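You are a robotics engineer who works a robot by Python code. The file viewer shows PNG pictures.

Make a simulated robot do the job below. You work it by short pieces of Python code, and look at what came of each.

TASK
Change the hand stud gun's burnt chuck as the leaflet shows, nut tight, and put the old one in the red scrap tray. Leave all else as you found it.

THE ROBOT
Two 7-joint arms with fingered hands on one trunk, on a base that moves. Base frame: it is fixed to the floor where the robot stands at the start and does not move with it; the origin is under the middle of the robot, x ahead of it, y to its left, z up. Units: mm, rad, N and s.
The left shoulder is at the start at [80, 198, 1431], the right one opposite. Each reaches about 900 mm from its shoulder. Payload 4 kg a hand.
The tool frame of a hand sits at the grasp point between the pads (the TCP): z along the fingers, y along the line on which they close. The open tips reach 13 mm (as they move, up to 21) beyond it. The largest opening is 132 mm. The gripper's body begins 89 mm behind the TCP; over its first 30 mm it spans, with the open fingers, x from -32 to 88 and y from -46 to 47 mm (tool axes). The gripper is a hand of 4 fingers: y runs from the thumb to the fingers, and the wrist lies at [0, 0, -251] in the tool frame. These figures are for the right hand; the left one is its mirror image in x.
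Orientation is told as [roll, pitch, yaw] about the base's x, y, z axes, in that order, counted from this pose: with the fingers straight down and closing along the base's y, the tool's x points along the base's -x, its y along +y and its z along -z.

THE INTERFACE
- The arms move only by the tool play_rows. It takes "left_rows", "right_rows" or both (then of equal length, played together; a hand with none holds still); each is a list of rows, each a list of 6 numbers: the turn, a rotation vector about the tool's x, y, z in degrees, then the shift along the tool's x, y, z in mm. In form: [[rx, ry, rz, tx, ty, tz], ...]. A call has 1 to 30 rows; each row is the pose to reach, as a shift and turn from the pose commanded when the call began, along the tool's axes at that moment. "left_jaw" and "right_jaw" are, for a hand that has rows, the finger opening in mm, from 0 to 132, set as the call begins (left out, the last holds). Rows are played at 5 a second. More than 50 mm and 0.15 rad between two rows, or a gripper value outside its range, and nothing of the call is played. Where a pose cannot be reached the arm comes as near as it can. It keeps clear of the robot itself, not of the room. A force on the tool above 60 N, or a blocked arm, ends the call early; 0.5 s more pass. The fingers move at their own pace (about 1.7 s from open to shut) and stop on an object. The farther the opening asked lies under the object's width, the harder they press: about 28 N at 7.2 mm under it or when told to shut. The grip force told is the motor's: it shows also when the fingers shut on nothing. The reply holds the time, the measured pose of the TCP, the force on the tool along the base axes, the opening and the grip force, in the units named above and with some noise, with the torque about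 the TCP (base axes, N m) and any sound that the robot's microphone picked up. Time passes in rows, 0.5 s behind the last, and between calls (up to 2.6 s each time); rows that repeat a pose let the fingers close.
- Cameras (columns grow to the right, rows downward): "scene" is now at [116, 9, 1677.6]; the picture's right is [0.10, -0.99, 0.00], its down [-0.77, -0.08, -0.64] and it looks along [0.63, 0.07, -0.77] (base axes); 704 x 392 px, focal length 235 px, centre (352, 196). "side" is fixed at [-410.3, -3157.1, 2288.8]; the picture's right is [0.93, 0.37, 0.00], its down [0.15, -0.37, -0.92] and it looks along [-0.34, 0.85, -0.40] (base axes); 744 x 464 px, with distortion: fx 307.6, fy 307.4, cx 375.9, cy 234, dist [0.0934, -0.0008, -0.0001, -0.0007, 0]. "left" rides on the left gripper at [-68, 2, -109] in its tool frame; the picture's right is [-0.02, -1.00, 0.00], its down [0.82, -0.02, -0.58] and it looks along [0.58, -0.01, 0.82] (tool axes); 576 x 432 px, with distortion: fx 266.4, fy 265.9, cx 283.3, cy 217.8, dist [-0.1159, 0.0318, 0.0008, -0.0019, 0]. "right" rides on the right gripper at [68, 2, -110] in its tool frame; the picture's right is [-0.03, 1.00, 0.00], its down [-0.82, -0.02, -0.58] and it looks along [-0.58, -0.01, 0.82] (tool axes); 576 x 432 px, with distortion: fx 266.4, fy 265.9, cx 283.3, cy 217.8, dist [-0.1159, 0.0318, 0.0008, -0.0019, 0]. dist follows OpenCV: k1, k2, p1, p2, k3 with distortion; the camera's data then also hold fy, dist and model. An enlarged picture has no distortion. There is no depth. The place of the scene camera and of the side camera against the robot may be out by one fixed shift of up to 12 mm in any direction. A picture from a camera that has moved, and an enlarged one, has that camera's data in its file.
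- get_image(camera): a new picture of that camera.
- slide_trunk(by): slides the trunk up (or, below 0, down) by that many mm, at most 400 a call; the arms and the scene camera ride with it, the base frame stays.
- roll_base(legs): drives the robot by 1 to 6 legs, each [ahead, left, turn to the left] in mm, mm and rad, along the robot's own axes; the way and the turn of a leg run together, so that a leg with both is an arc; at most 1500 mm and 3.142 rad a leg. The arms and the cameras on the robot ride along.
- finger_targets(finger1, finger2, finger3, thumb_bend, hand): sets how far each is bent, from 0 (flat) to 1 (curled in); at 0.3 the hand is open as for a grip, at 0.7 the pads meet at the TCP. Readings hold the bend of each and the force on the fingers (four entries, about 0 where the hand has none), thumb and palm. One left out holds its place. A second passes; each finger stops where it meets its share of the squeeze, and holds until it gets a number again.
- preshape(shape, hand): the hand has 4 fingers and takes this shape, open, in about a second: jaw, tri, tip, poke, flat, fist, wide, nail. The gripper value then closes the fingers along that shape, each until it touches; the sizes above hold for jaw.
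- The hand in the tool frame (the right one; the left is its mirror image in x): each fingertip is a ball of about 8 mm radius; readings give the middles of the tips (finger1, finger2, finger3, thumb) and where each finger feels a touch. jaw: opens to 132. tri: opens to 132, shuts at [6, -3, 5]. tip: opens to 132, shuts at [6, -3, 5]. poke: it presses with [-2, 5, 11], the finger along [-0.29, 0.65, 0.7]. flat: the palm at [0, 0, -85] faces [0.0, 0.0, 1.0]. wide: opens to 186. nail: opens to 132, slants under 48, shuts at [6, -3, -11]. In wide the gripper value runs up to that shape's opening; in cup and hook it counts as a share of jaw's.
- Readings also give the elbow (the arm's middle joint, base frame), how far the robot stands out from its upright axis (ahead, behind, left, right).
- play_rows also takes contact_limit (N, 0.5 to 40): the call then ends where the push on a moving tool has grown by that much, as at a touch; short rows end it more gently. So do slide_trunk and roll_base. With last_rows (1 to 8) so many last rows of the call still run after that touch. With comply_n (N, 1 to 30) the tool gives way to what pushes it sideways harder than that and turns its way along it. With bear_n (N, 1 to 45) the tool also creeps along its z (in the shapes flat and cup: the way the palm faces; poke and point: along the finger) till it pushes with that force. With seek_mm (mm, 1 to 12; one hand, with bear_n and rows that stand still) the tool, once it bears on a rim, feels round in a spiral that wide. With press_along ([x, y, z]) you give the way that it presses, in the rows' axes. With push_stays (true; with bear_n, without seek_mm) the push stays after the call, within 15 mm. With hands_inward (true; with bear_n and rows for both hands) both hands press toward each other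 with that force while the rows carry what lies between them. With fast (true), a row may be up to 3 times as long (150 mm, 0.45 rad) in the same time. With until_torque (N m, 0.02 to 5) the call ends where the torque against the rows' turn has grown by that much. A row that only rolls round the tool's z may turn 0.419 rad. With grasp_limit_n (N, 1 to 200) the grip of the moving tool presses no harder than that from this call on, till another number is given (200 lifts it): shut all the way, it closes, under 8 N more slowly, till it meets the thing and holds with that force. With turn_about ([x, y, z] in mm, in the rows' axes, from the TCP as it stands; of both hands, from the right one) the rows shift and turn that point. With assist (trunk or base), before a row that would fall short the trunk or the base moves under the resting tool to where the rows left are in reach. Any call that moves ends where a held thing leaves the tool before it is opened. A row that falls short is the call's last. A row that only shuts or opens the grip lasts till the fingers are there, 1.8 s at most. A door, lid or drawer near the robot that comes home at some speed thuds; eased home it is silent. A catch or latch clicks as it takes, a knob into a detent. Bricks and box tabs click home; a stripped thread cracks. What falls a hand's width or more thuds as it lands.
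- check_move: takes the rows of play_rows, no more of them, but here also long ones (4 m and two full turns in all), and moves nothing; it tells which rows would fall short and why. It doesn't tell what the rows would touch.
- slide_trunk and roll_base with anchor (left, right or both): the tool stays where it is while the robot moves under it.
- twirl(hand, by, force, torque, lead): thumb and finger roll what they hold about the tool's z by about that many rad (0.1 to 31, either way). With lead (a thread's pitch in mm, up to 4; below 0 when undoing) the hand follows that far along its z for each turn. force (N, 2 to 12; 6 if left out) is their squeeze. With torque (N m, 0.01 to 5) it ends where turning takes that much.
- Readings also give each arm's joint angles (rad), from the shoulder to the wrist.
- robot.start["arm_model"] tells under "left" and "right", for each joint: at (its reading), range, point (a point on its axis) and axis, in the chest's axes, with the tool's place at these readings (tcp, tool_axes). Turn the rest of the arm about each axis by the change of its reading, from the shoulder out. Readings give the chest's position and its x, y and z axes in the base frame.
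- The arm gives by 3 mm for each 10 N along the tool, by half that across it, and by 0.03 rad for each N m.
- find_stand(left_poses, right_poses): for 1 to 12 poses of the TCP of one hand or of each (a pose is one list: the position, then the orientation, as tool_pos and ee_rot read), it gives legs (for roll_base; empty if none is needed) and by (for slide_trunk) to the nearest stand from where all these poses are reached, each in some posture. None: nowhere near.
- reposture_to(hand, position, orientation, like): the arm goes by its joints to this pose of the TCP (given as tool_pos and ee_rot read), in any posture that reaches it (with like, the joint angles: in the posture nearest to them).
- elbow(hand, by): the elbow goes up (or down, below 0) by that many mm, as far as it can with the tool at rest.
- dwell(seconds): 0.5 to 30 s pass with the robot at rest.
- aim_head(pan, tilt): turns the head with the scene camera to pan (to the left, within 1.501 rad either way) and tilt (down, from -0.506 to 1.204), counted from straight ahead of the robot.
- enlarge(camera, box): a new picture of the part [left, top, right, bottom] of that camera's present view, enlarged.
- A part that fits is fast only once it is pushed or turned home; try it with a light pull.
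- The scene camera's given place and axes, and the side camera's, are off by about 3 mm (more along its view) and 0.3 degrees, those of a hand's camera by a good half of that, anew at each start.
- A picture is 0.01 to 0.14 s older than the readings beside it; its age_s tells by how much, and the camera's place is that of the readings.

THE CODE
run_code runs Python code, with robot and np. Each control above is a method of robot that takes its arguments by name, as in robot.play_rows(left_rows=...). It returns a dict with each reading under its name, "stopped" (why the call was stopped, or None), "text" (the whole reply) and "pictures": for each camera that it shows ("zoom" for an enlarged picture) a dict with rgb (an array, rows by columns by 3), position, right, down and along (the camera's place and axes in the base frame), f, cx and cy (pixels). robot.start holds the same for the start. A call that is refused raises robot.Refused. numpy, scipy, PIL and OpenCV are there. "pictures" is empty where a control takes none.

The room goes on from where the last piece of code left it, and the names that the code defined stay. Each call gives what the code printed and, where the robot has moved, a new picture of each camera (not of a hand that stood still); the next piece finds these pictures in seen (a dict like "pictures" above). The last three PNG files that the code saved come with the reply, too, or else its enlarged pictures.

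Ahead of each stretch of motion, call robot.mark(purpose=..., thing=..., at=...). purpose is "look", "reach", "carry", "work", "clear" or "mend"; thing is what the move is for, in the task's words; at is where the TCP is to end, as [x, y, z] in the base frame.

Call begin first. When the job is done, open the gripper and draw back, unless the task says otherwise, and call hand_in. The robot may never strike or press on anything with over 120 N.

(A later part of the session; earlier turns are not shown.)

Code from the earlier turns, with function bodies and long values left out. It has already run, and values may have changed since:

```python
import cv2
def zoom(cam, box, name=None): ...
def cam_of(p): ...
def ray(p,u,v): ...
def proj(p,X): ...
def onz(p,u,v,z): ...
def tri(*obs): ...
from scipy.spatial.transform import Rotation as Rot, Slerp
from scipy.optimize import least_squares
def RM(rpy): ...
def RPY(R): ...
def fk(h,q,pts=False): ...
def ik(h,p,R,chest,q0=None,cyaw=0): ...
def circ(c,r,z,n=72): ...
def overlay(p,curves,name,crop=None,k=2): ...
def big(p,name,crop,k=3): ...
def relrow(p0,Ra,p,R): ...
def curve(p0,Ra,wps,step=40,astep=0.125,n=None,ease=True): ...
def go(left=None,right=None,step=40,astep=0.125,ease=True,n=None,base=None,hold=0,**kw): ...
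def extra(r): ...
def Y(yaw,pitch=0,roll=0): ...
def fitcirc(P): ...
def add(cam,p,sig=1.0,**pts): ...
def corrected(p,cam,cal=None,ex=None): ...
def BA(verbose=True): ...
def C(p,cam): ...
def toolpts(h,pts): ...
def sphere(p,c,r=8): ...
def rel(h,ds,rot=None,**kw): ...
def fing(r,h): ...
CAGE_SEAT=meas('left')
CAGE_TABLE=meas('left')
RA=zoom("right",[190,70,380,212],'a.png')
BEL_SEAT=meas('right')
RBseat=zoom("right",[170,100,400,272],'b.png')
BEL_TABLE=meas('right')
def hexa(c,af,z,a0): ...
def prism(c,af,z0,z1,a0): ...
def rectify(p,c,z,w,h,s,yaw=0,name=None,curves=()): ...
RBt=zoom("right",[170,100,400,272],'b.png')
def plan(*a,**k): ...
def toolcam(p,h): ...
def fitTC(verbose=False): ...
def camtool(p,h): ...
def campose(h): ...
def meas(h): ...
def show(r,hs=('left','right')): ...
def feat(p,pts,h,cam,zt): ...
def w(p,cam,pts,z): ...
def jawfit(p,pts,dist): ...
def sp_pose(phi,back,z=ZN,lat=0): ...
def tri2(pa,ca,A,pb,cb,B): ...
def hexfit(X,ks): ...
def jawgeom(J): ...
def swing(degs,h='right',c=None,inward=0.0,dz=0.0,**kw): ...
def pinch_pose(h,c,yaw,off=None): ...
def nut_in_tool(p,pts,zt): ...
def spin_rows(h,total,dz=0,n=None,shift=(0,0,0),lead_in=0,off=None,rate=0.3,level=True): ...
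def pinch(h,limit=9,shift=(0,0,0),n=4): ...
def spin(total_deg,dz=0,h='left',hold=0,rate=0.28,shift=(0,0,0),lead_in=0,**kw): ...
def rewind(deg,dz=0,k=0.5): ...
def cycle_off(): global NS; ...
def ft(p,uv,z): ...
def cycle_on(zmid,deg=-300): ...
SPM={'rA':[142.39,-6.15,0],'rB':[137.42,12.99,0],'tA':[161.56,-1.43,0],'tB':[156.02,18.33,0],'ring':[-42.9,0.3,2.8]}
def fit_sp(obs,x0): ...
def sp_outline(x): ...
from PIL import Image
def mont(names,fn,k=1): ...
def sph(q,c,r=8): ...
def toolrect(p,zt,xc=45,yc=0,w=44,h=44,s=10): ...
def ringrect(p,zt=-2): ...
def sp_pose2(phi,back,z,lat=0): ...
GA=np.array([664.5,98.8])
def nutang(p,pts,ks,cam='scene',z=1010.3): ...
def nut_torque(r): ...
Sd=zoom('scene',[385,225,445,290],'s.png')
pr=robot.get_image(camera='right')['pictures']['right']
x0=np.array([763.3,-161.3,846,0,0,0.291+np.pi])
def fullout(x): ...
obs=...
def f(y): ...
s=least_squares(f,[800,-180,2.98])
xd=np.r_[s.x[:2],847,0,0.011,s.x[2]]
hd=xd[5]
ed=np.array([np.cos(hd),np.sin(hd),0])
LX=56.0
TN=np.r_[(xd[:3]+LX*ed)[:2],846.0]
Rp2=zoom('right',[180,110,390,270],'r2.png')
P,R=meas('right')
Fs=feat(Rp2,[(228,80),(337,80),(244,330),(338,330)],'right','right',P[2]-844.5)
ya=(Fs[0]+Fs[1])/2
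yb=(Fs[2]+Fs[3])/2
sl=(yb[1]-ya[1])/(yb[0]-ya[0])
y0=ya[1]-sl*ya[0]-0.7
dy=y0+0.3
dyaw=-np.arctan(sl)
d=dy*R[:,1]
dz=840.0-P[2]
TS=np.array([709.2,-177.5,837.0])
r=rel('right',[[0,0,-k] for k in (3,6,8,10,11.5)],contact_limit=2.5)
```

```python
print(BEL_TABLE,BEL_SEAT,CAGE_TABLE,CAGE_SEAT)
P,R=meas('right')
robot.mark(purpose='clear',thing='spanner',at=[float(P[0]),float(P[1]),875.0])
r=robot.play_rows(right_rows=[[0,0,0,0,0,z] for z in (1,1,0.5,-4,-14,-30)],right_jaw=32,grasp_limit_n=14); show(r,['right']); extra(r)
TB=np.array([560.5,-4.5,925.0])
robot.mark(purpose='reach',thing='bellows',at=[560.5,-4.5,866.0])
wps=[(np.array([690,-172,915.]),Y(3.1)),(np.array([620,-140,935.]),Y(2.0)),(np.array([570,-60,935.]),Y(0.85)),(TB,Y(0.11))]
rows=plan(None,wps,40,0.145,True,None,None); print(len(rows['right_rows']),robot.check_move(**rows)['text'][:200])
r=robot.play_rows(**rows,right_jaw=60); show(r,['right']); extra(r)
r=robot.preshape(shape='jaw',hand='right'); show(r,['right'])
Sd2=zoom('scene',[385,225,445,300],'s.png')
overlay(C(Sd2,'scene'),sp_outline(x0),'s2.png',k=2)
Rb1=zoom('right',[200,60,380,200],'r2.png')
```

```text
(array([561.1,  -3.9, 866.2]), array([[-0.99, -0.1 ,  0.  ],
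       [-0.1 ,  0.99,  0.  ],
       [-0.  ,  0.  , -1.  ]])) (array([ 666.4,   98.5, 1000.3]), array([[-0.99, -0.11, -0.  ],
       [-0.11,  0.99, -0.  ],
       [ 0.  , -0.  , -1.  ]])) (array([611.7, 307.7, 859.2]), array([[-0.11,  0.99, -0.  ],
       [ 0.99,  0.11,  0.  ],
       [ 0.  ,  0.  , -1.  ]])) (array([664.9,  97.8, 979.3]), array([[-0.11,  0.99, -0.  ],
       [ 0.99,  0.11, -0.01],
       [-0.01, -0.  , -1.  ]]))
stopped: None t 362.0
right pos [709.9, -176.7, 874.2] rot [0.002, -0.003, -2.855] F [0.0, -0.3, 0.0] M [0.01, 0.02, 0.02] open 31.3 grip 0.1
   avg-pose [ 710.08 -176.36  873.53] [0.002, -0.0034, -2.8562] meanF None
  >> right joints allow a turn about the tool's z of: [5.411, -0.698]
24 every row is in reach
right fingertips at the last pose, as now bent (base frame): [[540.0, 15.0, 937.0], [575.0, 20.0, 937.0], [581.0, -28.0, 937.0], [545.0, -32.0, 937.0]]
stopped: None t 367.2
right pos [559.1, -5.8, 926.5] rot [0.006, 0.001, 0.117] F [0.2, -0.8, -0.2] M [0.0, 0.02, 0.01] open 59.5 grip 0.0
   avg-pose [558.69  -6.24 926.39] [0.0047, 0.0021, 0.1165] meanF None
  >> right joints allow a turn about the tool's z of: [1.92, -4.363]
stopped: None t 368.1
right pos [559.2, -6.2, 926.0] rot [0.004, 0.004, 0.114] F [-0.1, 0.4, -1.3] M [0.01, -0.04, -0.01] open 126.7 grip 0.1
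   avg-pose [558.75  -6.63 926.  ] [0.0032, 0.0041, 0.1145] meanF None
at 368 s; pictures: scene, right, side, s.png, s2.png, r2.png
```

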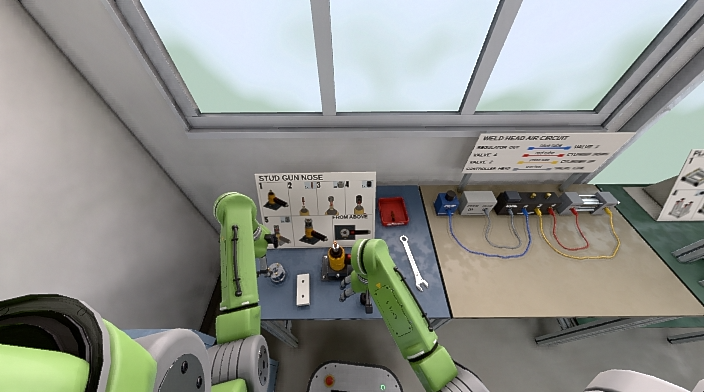

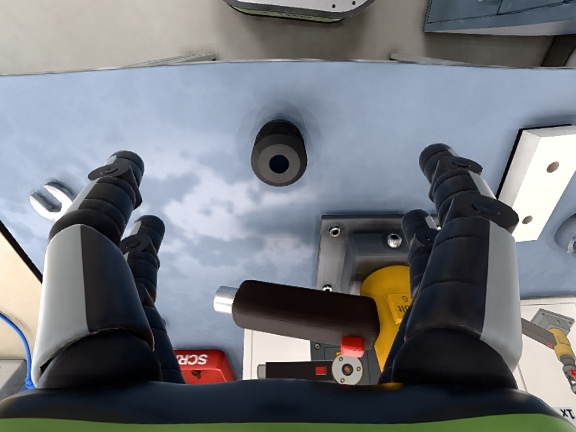

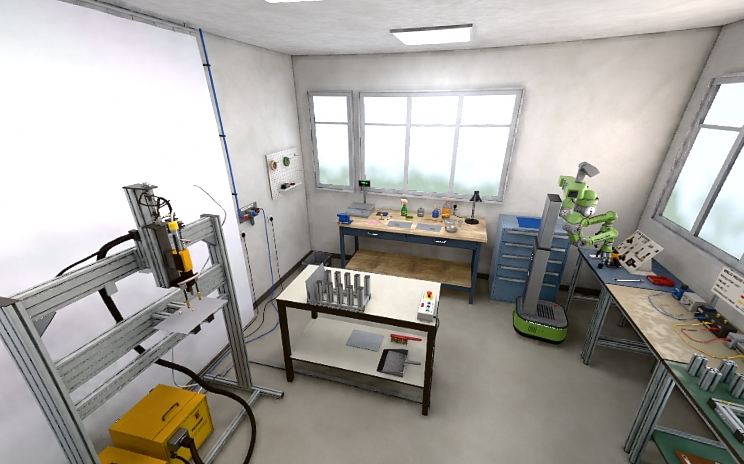

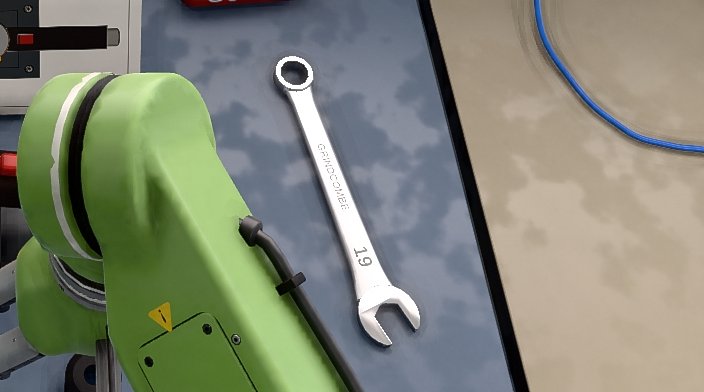

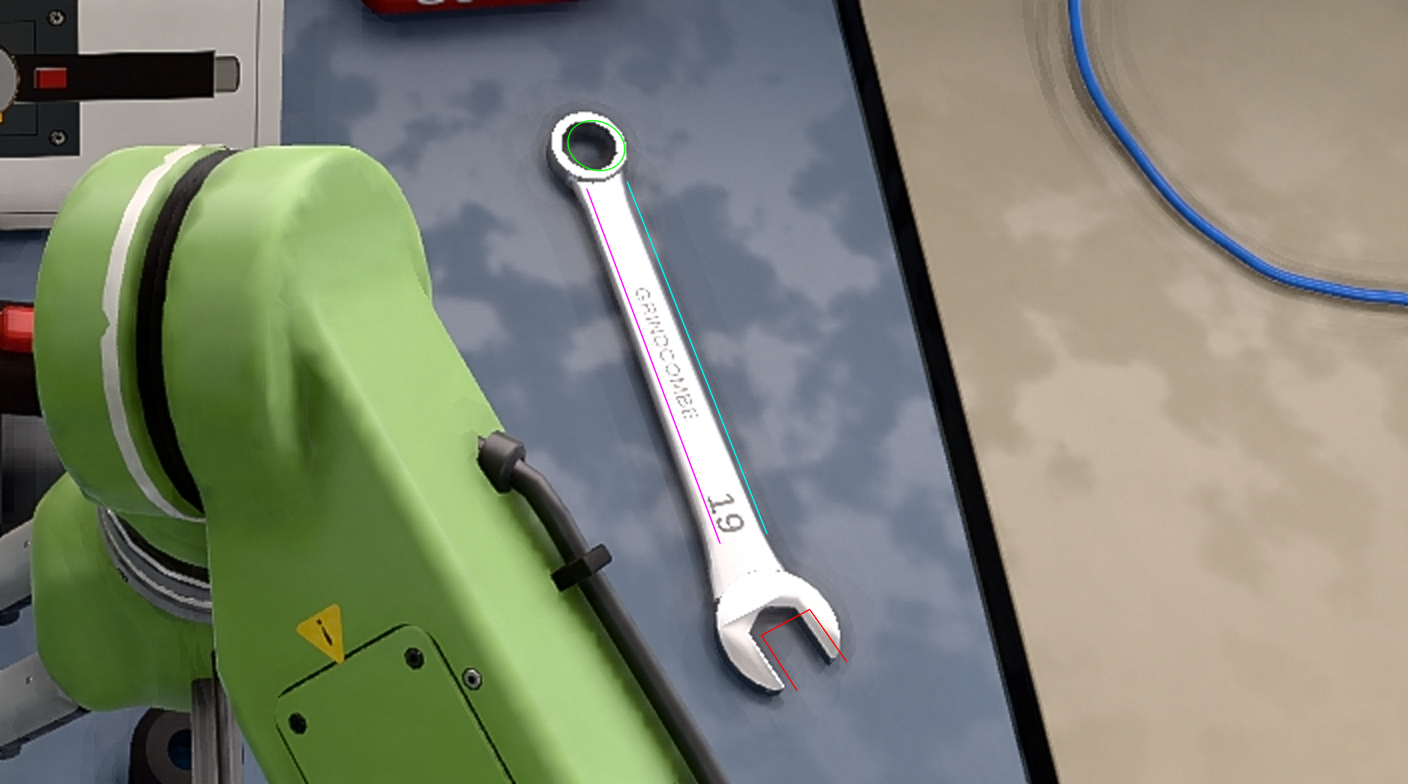

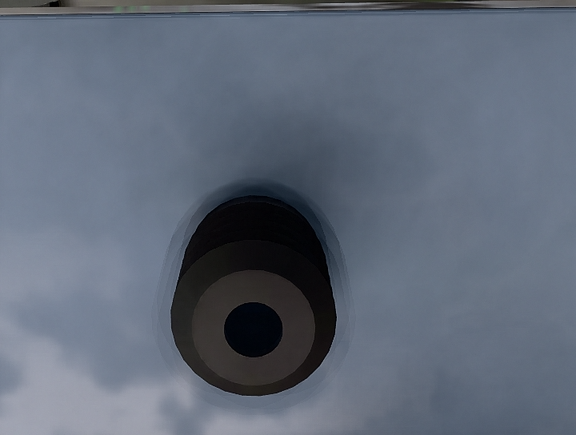

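```python
q=C(Rb1,'right')
for zz in (876,878,880):
    a=onz(q,253.5,329,zz); print(zz,a.round(1),'hole d',np.linalg.norm(onz(q,224,329,zz)-onz(q,283,329,zz)).round(1),'top d',np.linalg.norm(onz(q,192,327,zz)-onz(q,315,327,zz)).round(1))
for n in ['RA','RA2','RB','RBseat','RC','RBt']:
    p=globals()[n]; print(n,p['rgb'].shape,camtool(p,'right')[0].round(1))
def mont2(names,fn):
    ims=[]
    for n in names:
        im=cv2.resize((globals()[n] if isinstance(n,str) else n)['rgb'],(576,435)).copy(); cv2.putText(im,n if isinstance(n,str) else '',(5,25),0,0.8,(255,0,0),2); ims.append(im)
    while len(ims)%3: ims.append(np.zeros_like(ims[0]))
    Image.fromarray(np.vstack([np.hstack(ims[i:i+3]) for i in range(0,len(ims),3)])).save(fn)
mont2(['RA','RA2','RB','RBseat','RC','RBt'],'a.png')
Lf=zoom('scene',[256,170,380,250],'leaf.png')
```

```text
876 [560.7  -7.9 876. ] hole d 12.9 top d 26.8
878 [559.8  -7.9 878. ] hole d 12.7 top d 26.5
880 [559.  -8. 880.] hole d 12.5 top d 26.1
RA (435, 576, 3) [ 663.9  100.8 1063.4]
RA2 (435, 576, 3) [ 663.9  100.8 1063.4]
RB (435, 576, 3) [ 665.7   94.9 1001.4]
RBseat (435, 576, 3) [ 663.8   97.6 1001.7]
RC (435, 576, 3) [ 663.7   97.9 1020.1]
RBt (435, 576, 3) [558.3  -5.6 866.1]
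at 368 s; pictures: a.png, leaf.png
```

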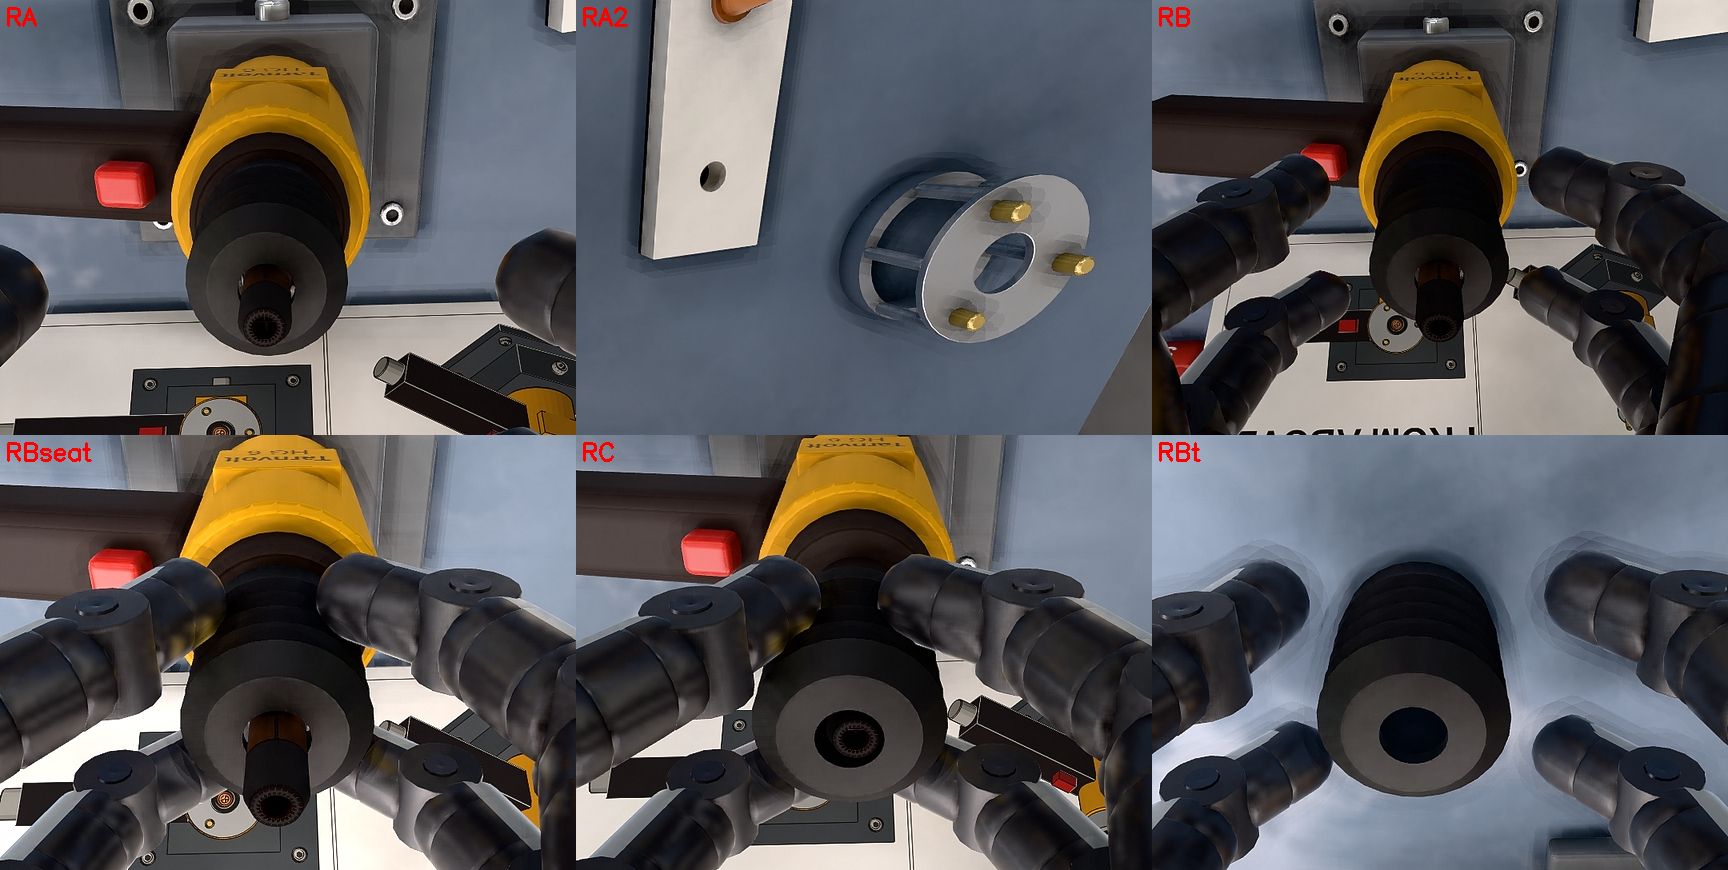

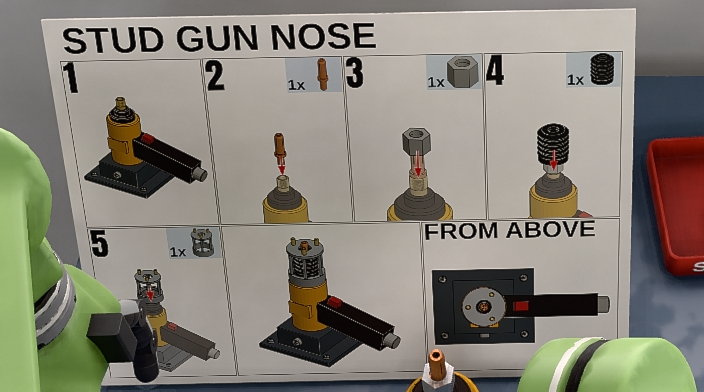

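```python
def topz(p,cam,l,rr,D):
    q=C(p,cam); from scipy.optimize import brentq
    zc=np.array(q['position'])[2]
    z=brentq(lambda z:np.linalg.norm(onz(q,*l,z)-onz(q,*rr,z))-D,zc-400,zc-20)
    return ((onz(q,*l,z)+onz(q,*rr,z))/2).round(1)
for n in ['RA','RBseat','RC','RBt']:
    p=globals()[n]; im=np.clip(p['rgb'].astype(float)*2.2,0,255).astype(np.uint8); globals()['_b'+n]=im
Image.fromarray(np.vstack([np.hstack([cv2.resize(_bRA[150:400,140:400],None,fx=3,fy=3,interpolation=cv2.INTER_CUBIC),cv2.resize(_bRBseat[150:400,140:400],None,fx=3,fy=3,interpolation=cv2.INTER_CUBIC)]),np.hstack([cv2.resize(_bRC[150:400,140:400],None,fx=3,fy=3,interpolation=cv2.INTER_CUBIC),cv2.resize(_bRBt[150:400,140:400],None,fx=3,fy=3,interpolation=cv2.INTER_CUBIC)])])).save('a.png')
```

```text
at 368 s; pictures: a.png
```

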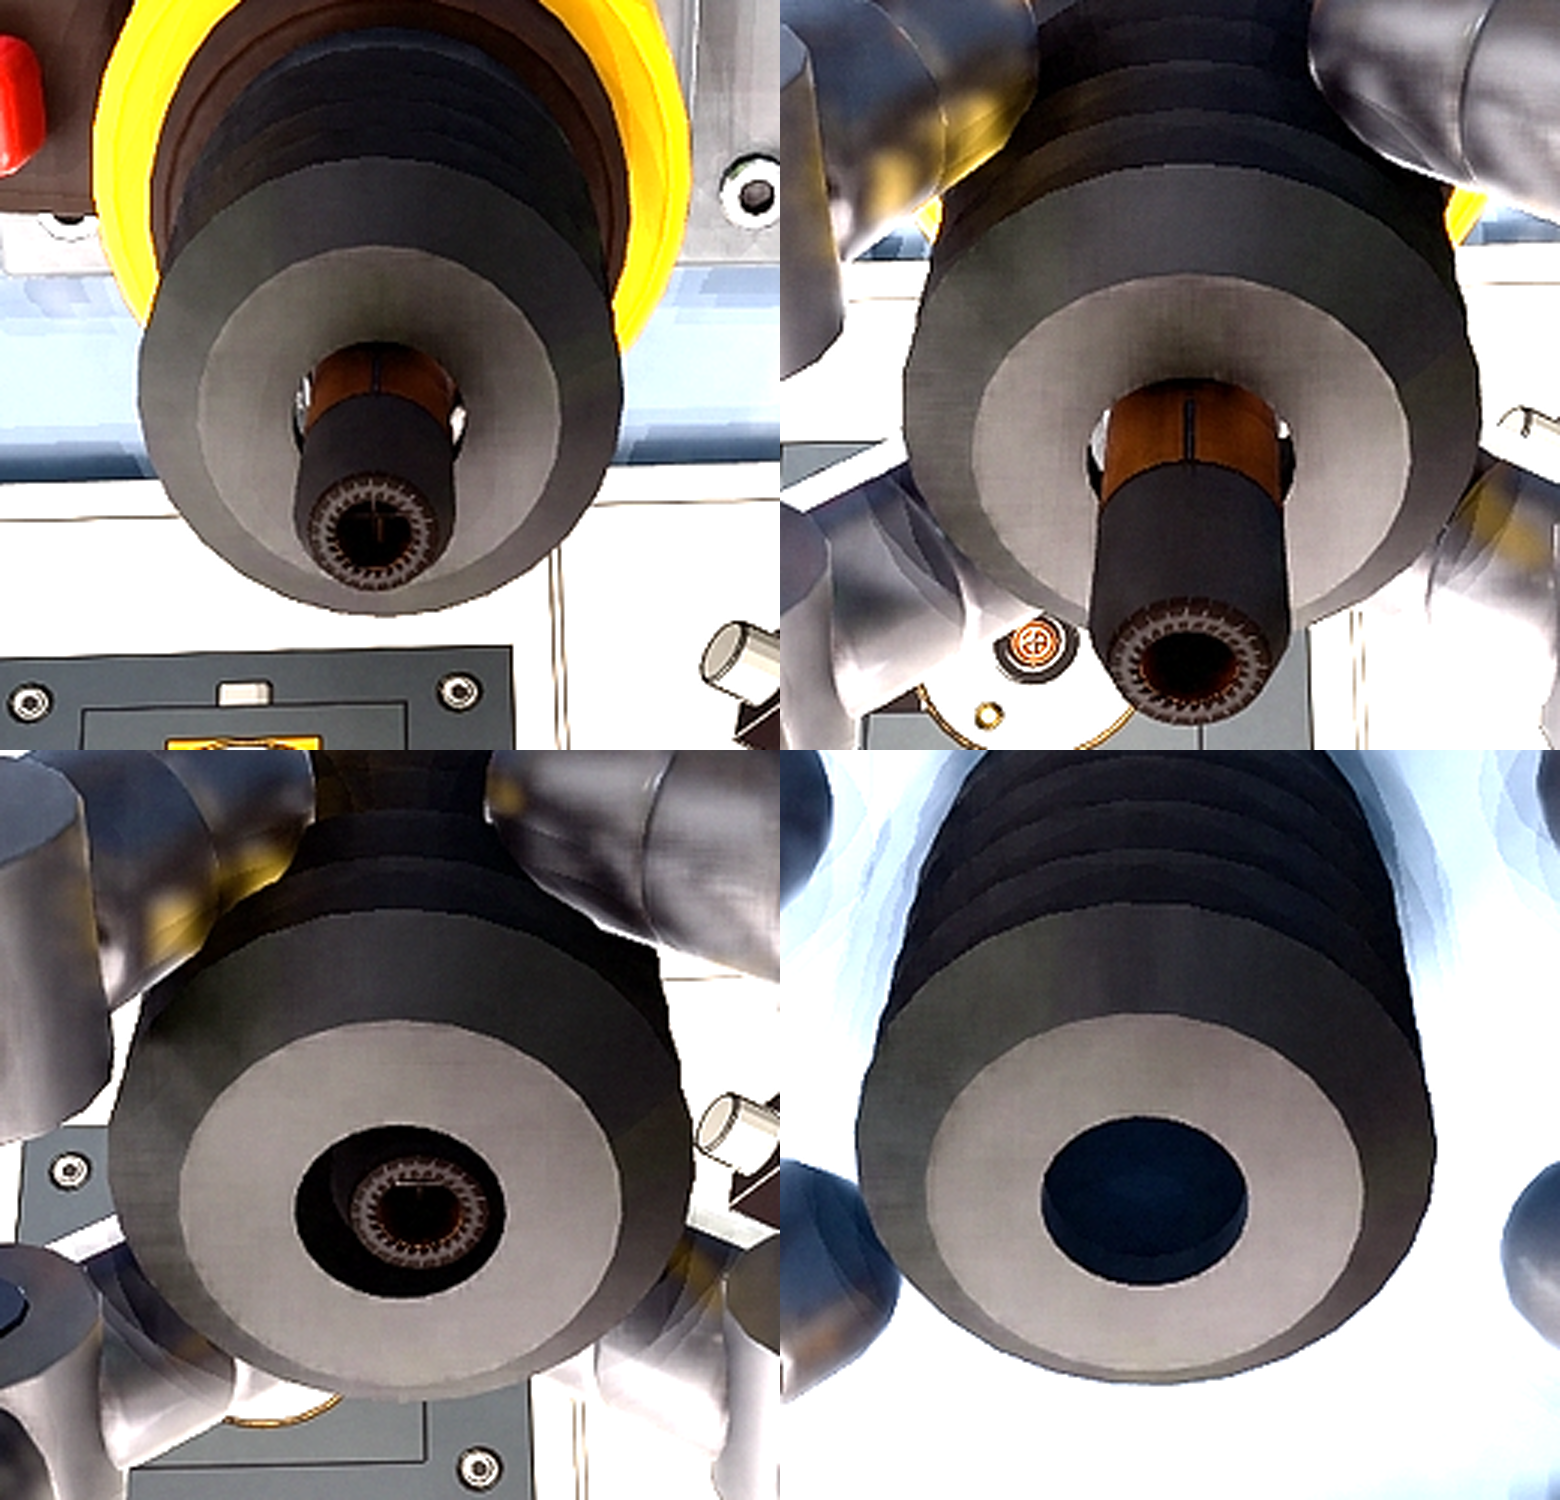

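```python
U3=lambda x,y,ox,oy:((x-ox+0.5)/3-0.5+140,(y-oy+0.5)/3-0.5+150)
print('seated top',tri((C(RA,'right'),*U3(378,418,0,0)),(C(RBseat,'right'),*U3(1191,462,780,0))))
Xb,e=tri((C(Rb1,'right'),253.5,329),(C(RBt,'right'),*U3(1145,1200,780,750))); print('bench top',Xb,e)
for nme,p,l,rr in [('RA',RA,U3(197,425,0,0),U3(560,415,0,0)),('RBseat',RBseat,U3(972,465,780,0),U3(1410,452,780,0)),('RBt',RBt,U3(927,1203,780,750),U3(1364,1190,780,750))]:
    print(nme,topz(p,'right',l,rr,26.4))
print(topz(Rb1,'right',(192,328),(315,326),26.4))
TB=np.array([560.0,-8.0,866.0])
robot.mark(purpose='reach',thing='bellows',at=[float(v) for v in TB])
r=go(right=[(TB+[0,0,22],Y(0.11)),(TB,Y(0.11))],step=10,right_jaw=50)
Rb2=zoom('right',[170,100,400,272],'r.png')
```

```text
seated top (array([ 664.53,   98.41, 1015.19]), [0.38, 0.38])
bench top [560.23  -7.94 877.1 ] [0.03, 0.03]
RA [ 665.    98.8 1014.3]
RBseat [ 664.    98.  1015.7]
RBt [558.2  -8.  879.6]
[559.2  -8.  878.4]
stopped: None t 370.3
right pos [561.6, -6.2, 866.1] rot [0.001, -0.006, 0.115] F [0.3, -0.3, 0.3] M [0.01, -0.02, -0.01] open 49.0 grip 0.1
   avg-pose [560.83  -6.93 866.11] [0.0014, -0.0053, 0.1147] meanF None
  >> right joints allow a turn about the tool's z of: [1.571, -4.538]
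at 370 s; pictures: scene, right, side, r.png
```

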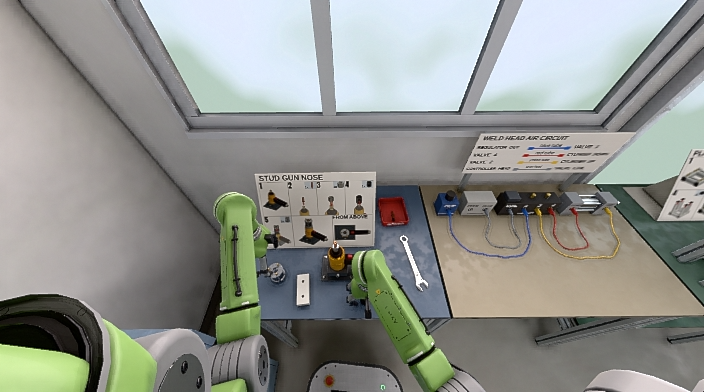

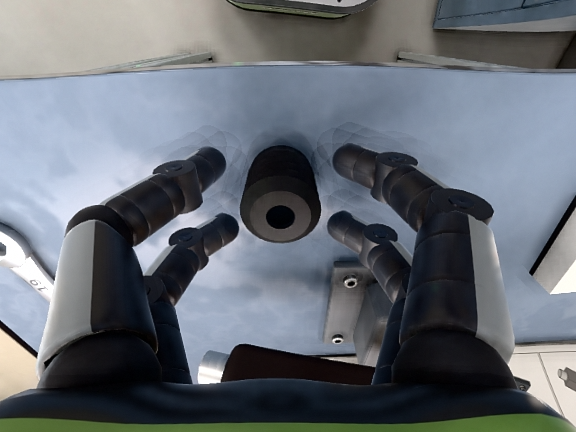

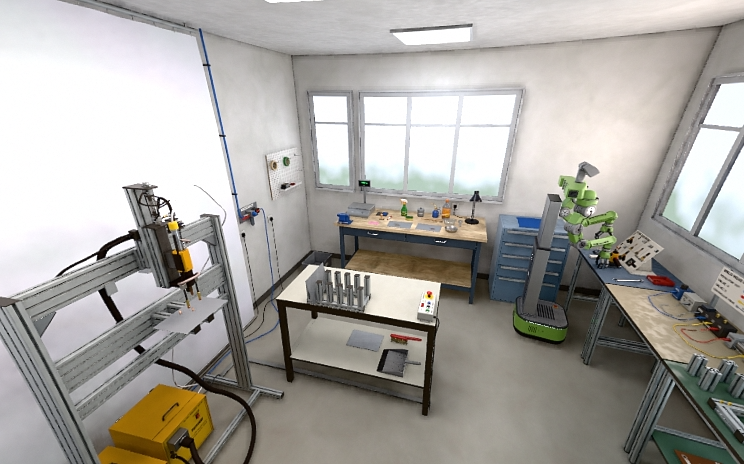

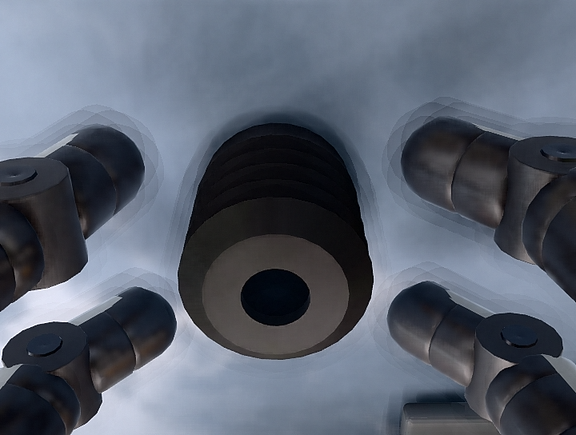

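```python
robot.mark(purpose='reach',thing='bellows',at=[560.3,-7.5,866.0])
r=pinch('right',14,shift=(0.5,-0.3,0),n=5)
Rb3=zoom('right',[170,100,400,272]); PB0,RB0=meas('right')
ok=r.get('right_touch') and sum(t is not None for t in r['right_touch'])>=3
if ok:
    TA=np.array([664.6,98.5,1072.0])
    robot.mark(purpose='carry',thing='bellows',at=[664.6,98.5,1002.0])
    r=go(right=[(PB0+[0,0,40],Y(0.11)),(np.array([572,6,1010.]),None),(np.array([615,50,1078.]),None),(np.array([660,94,1082.]),None),(TA,Y(0.11))],step=28); fing(r,'right')
Rb4=zoom('right',[170,100,400,272],'r.png')
Sb4=zoom('scene',[310,205,400,275],'s.png')
Image.fromarray(np.clip(np.hstack([Rb3['rgb'],Rb4['rgb'],RBseat['rgb']]).astype(float)*1.8,0,255).astype(np.uint8)).save('a.png')
```

```text
stopped: None t 372.8
right pos [561.6, -6.2, 866.0] rot [0.001, -0.006, 0.115] F [-0.1, 0.4, -0.2] M [0.0, -0.04, 0.0] open 8.3 grip 9.6
   avg-pose [560.83  -6.93 866.05] [0.0013, -0.0053, 0.1147] meanF [-0.37, 0.03, -0.18]
 tips [[17.6, 15.2, 5.8], [-18.2, 10.6, 4.1], [-17.9, -8.1, 4.3], [19.0, -8.9, 4.5]] ff [10.9, 8.5, 10.8, 0.1, 8.4, 0.0] {'right_touch': [[14.2, 13.0, 5.3], [-14.2, 9.3, 5.4], [-14.5, -4.3, 4.9], [15.0, -5.7, 3.9]]}
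  >> right joints allow a turn about the tool's z of: [1.571, -4.538]
stopped: None t 376.6
right pos [666.0, 96.2, 1070.0] rot [-0.002, 0.003, 0.105] F [-0.1, 0.6, 0.2] M [-0.03, -0.04, -0.01] open 7.3 grip 9.9
   avg-pose [ 665.53   95.61 1070.64] [-0.0018, 0.0024, 0.1054] meanF None
  >> right joints allow a turn about the tool's z of: [2.094, -4.363]
 tips [[18.1, 14.0, 5.3], [-18.2, 10.6, 4.1], [-18.2, -6.9, 5.2], [19.0, -8.9, 4.5]] ff [14.6, 12.0, 14.4, 0.1, 11.8, 0.1] {'right_touch': [[14.0, 11.6, 4.5], [-13.6, 7.4, 6.1], [-13.4, -5.1, 5.5], [15.1, -5.3, 3.6]]}
at 377 s; pictures: scene, right, side, r.png, s.png, a.png
```

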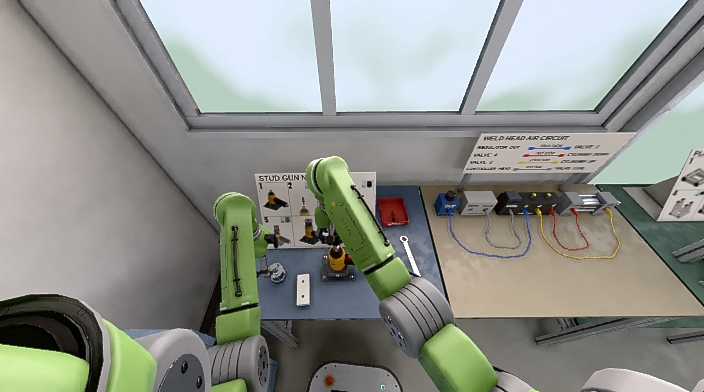

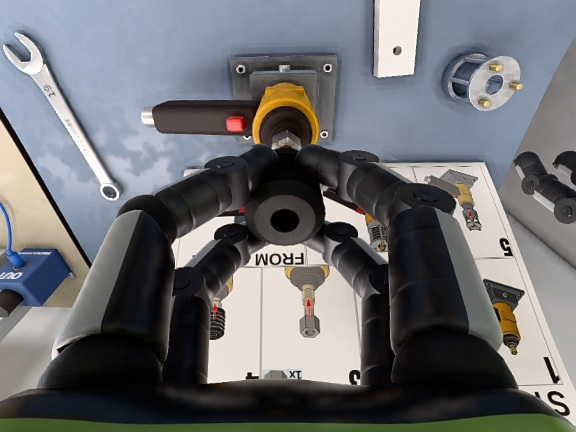

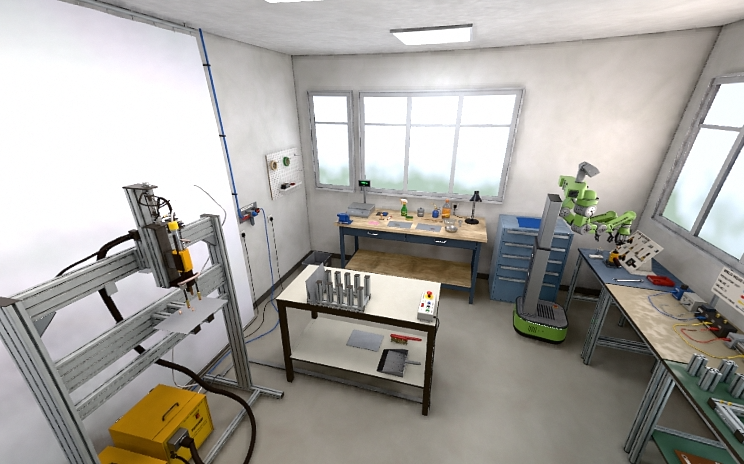

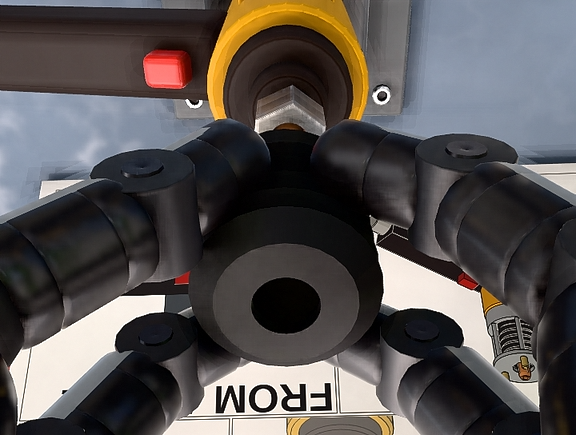

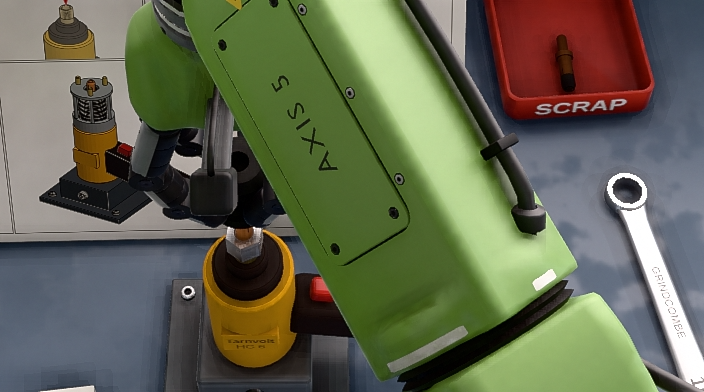

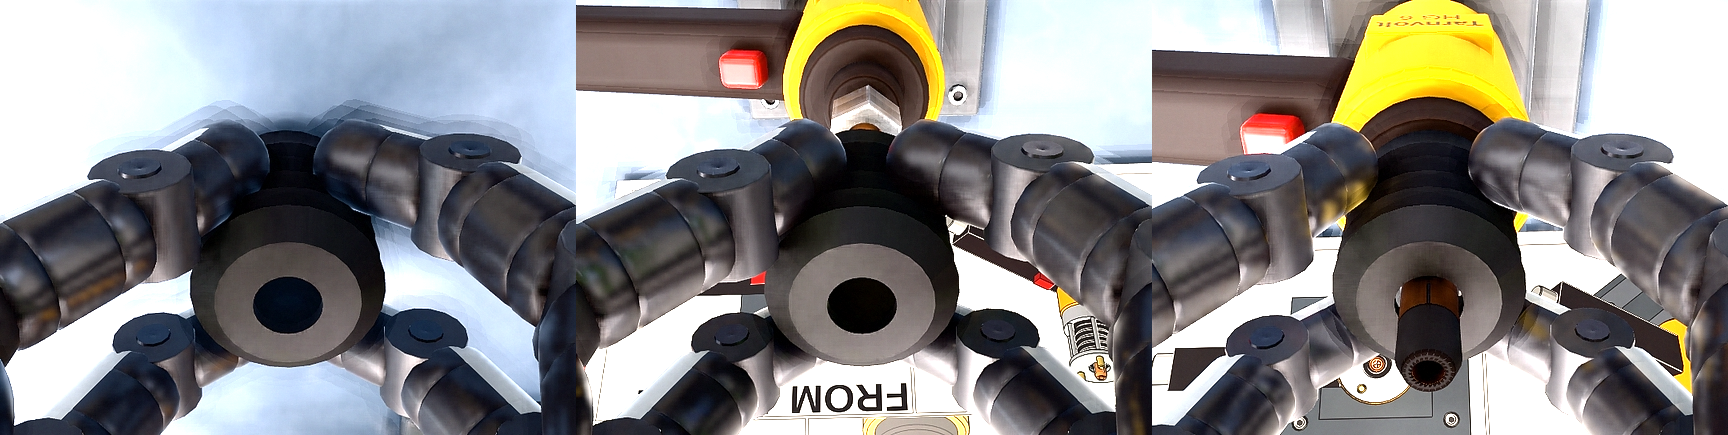

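```python
P,R=camtool(Rb4,'right'); q=C(Rb4,'right')
bt=topz(Rb4,'right',(213,306),(359,302),26.4); hole=onz(q,285.5,305,bt[2]); print('top',bt,hole,'in tool',R.T@(hole-P))
Pz,Rz=camtool(RBseat,'right'); bs=topz(RBseat,'right',U3(972,465,780,0),U3(1410,452,780,0),26.4); hs=onz(C(RBseat,'right'),*U3(1191,462,780,0),bs[2]); print('seat ref in tool',Rz.T@(hs-Pz))
def cax(c,r,dz): return circ(c[:2],r,c[2]+dz)
qb=dict(q); qb['rgb']=np.clip(q['rgb'].astype(float)*2.2,0,255).astype(np.uint8)
overlay(qb,[circ(GA,27,967),circ(GA,21,978),hexa(GA,19,1010.5,57.7),cax(hole,13.2,0),cax(hole,17.5,-3.8),cax(hole,17.5,-34.5)],'r.png',k=3)
print(P)
```

```text
top [ 665.3   97.1 1085.5] [ 665.52   97.09 1085.5 ] in tool [ -0.65   1.98 -14.22]
seat ref in tool [ -0.45   0.39 -14.04]
[ 665.05   95.02 1071.28]
at 377 s; pictures: r.png
```

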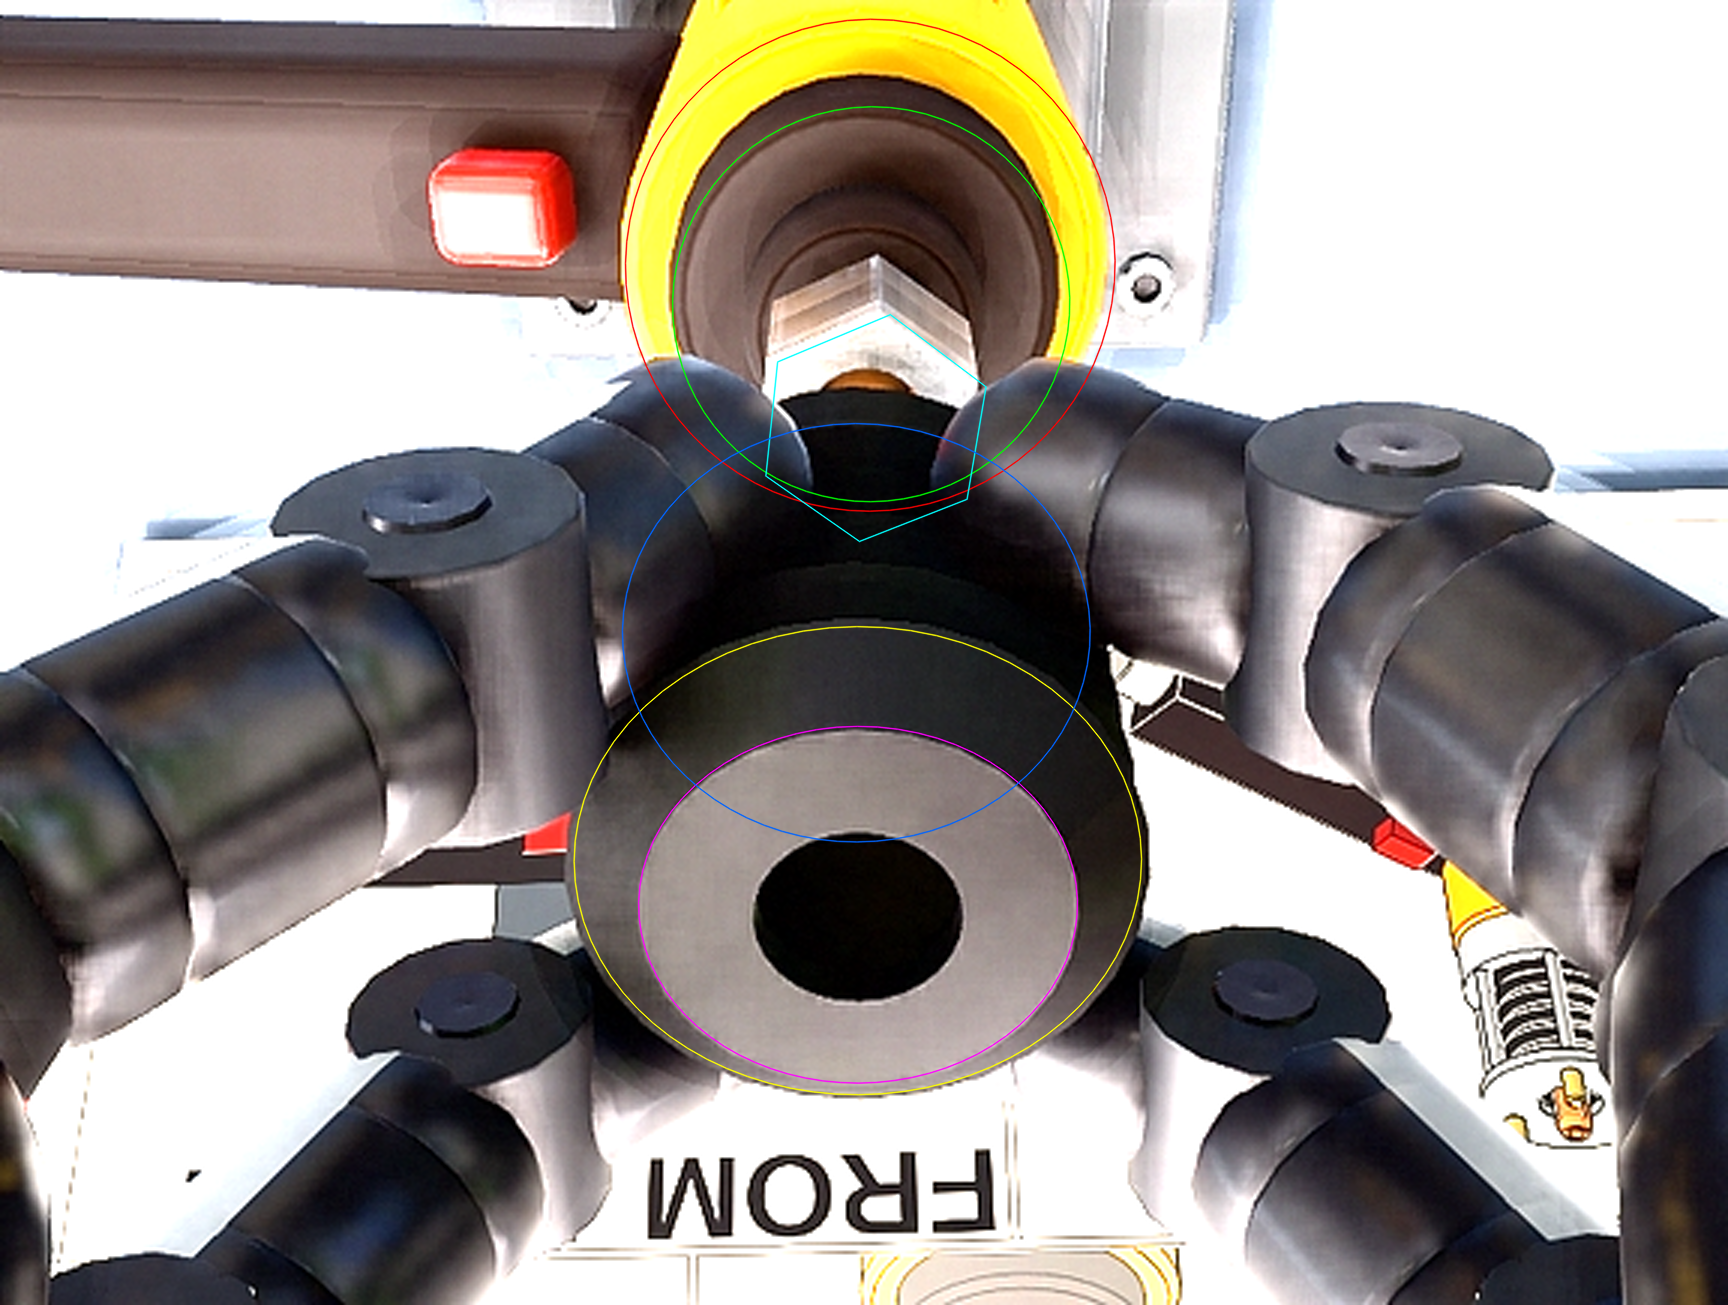

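```python
P,R=meas('right'); d=np.array([-1.5,1.1,0])
robot.mark(purpose='carry',thing='bellows',at=[664.0,96.8,1002.0])
ds=[d*0.7+[0,0,-3]]+[d+[0,0,-k] for k in (8,13,18,23,28,33,38,43,48,53,57,61,64,67,69)]
r=rel('right',ds,contact_limit=4); fing(r,'right')
Rb5=zoom('right',[170,100,400,272])
Image.fromarray(np.clip(np.hstack([Rb5['rgb'],RBseat['rgb']]).astype(float)*1.8,0,255).astype(np.uint8)).resize((1728,652),Image.BICUBIC).save('a.png')
```

```text
stopped: stopped in row 16 (right hand): the force on the tool changed by as much as was asked; the commanded pose now lies on the row's line, as far along as the tool got t 380.3
right pos [664.9, 98.3, 1010.3] rot [-0.002, 0.003, 0.103] F [0.5, -0.4, -0.5] M [0.03, -0.02, 0.0] open 7.1 grip 12.5
   avg-pose [ 664.91   97.7  1009.68] [-0.0035, 0.0018, 0.104] meanF None
  >> right joints allow a turn about the tool's z of: [1.92, -4.363]
  >> stopped in row 16 (right hand): the force on the tool changed by as much as was asked; the commanded pose now lies on the row's line, as far along as the tool got
 tips [[18.1, 14.0, 5.3], [-18.2, 10.6, 4.1], [-18.2, -6.9, 5.2], [18.7, -7.6, 3.9]] ff [16.5, 15.1, 17.3, 0.0, 15.4, 0.0] {'right_touch': [[14.3, 12.1, 6.6], [-13.9, 7.7, 6.1], [-13.6, -5.4, 7.1], [14.7, -5.8, 4.3]]}
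at 380 s; pictures: scene, right, side, a.png
```

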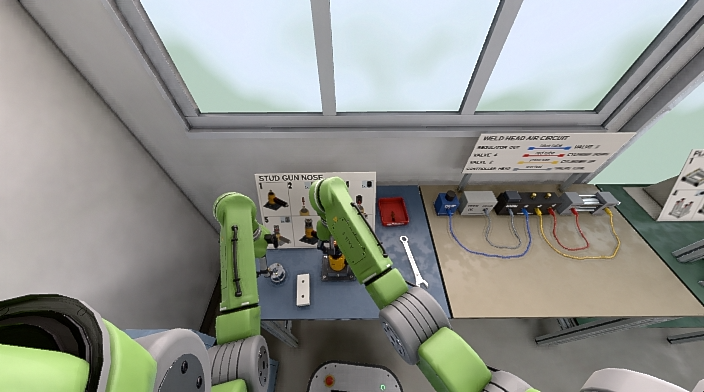

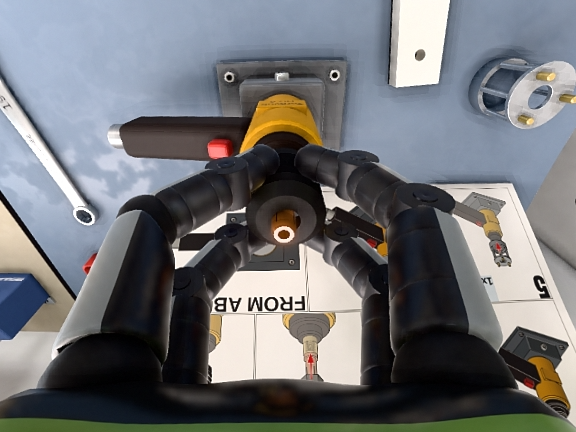

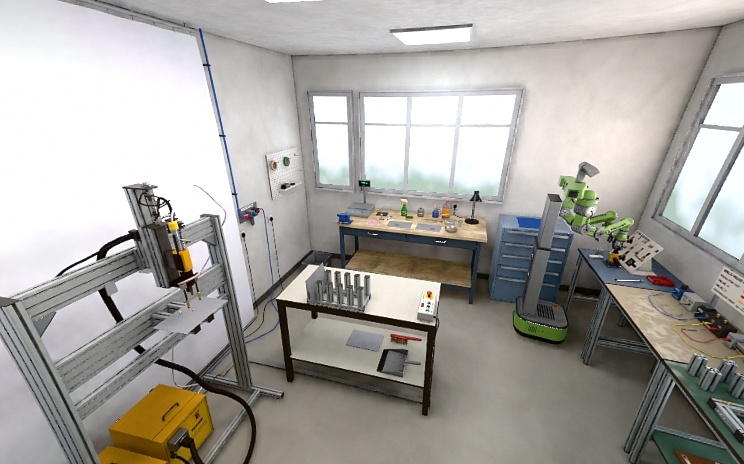

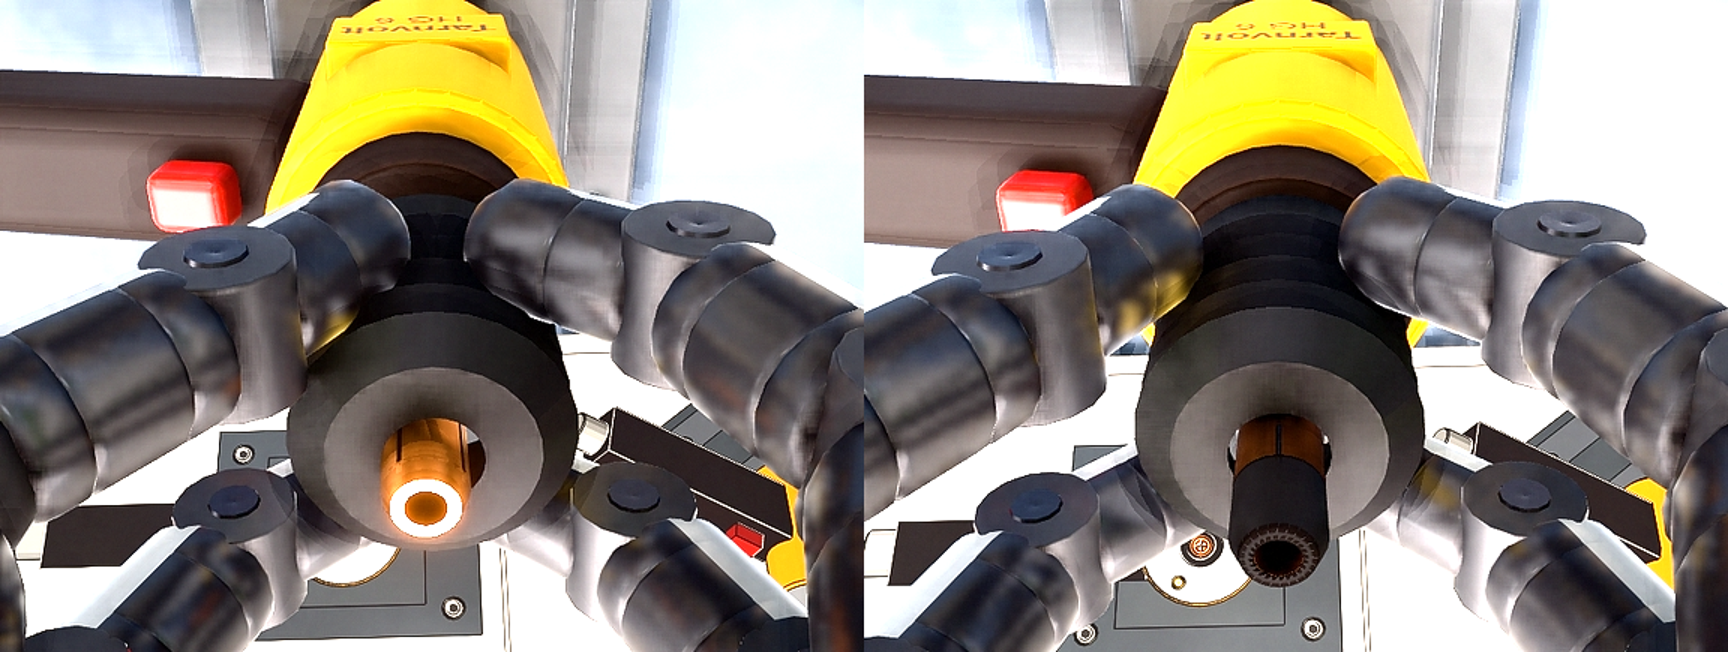

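```python
P,R=meas('right'); d=-1.0*R[:,1]
robot.mark(purpose='work',thing='bellows',at=[664.8,96.8,1001.0])
r=rel('right',[d,d+[0,0,-2],d+[0,0,-4],d+[0,0,-6],d+[0,0,-8],d+[0,0,-10],d+[0,0,-11.5],d+[0,0,-13]],contact_limit=16); fing(r,'right')
Rb6=zoom('right',[170,100,400,272])
Image.fromarray(np.clip(np.hstack([Rb6['rgb'],RBseat['rgb']]).astype(float)*1.8,0,255).astype(np.uint8)).resize((1728,652),Image.BICUBIC).save('a.png')
```

```text
stopped: None t 382.4
right pos [664.5, 96.4, 999.2] rot [-0.002, -0.006, 0.107] F [1.8, -2.0, 4.1] M [0.03, -0.1, 0.03] open 7.2 grip 14.4
   avg-pose [664.56  96.78 999.21] [-0.0013, -0.0053, 0.1061] meanF None
  >> right joints allow a turn about the tool's z of: [1.92, -4.538]
  >> heard: snap
 tips [[18.1, 14.4, 4.0], [-18.2, 10.6, 4.1], [-18.2, -6.9, 5.2], [18.7, -7.6, 3.9]] ff [18.7, 16.8, 21.4, 0.0, 17.7, 0.0] {'right_touch': [[13.8, 11.3, 5.8], [-14.2, 8.1, 9.0], [-13.4, -5.1, 8.5], [14.4, -5.3, 4.1]]}
at 382 s; pictures: scene, right, side, a.png
```

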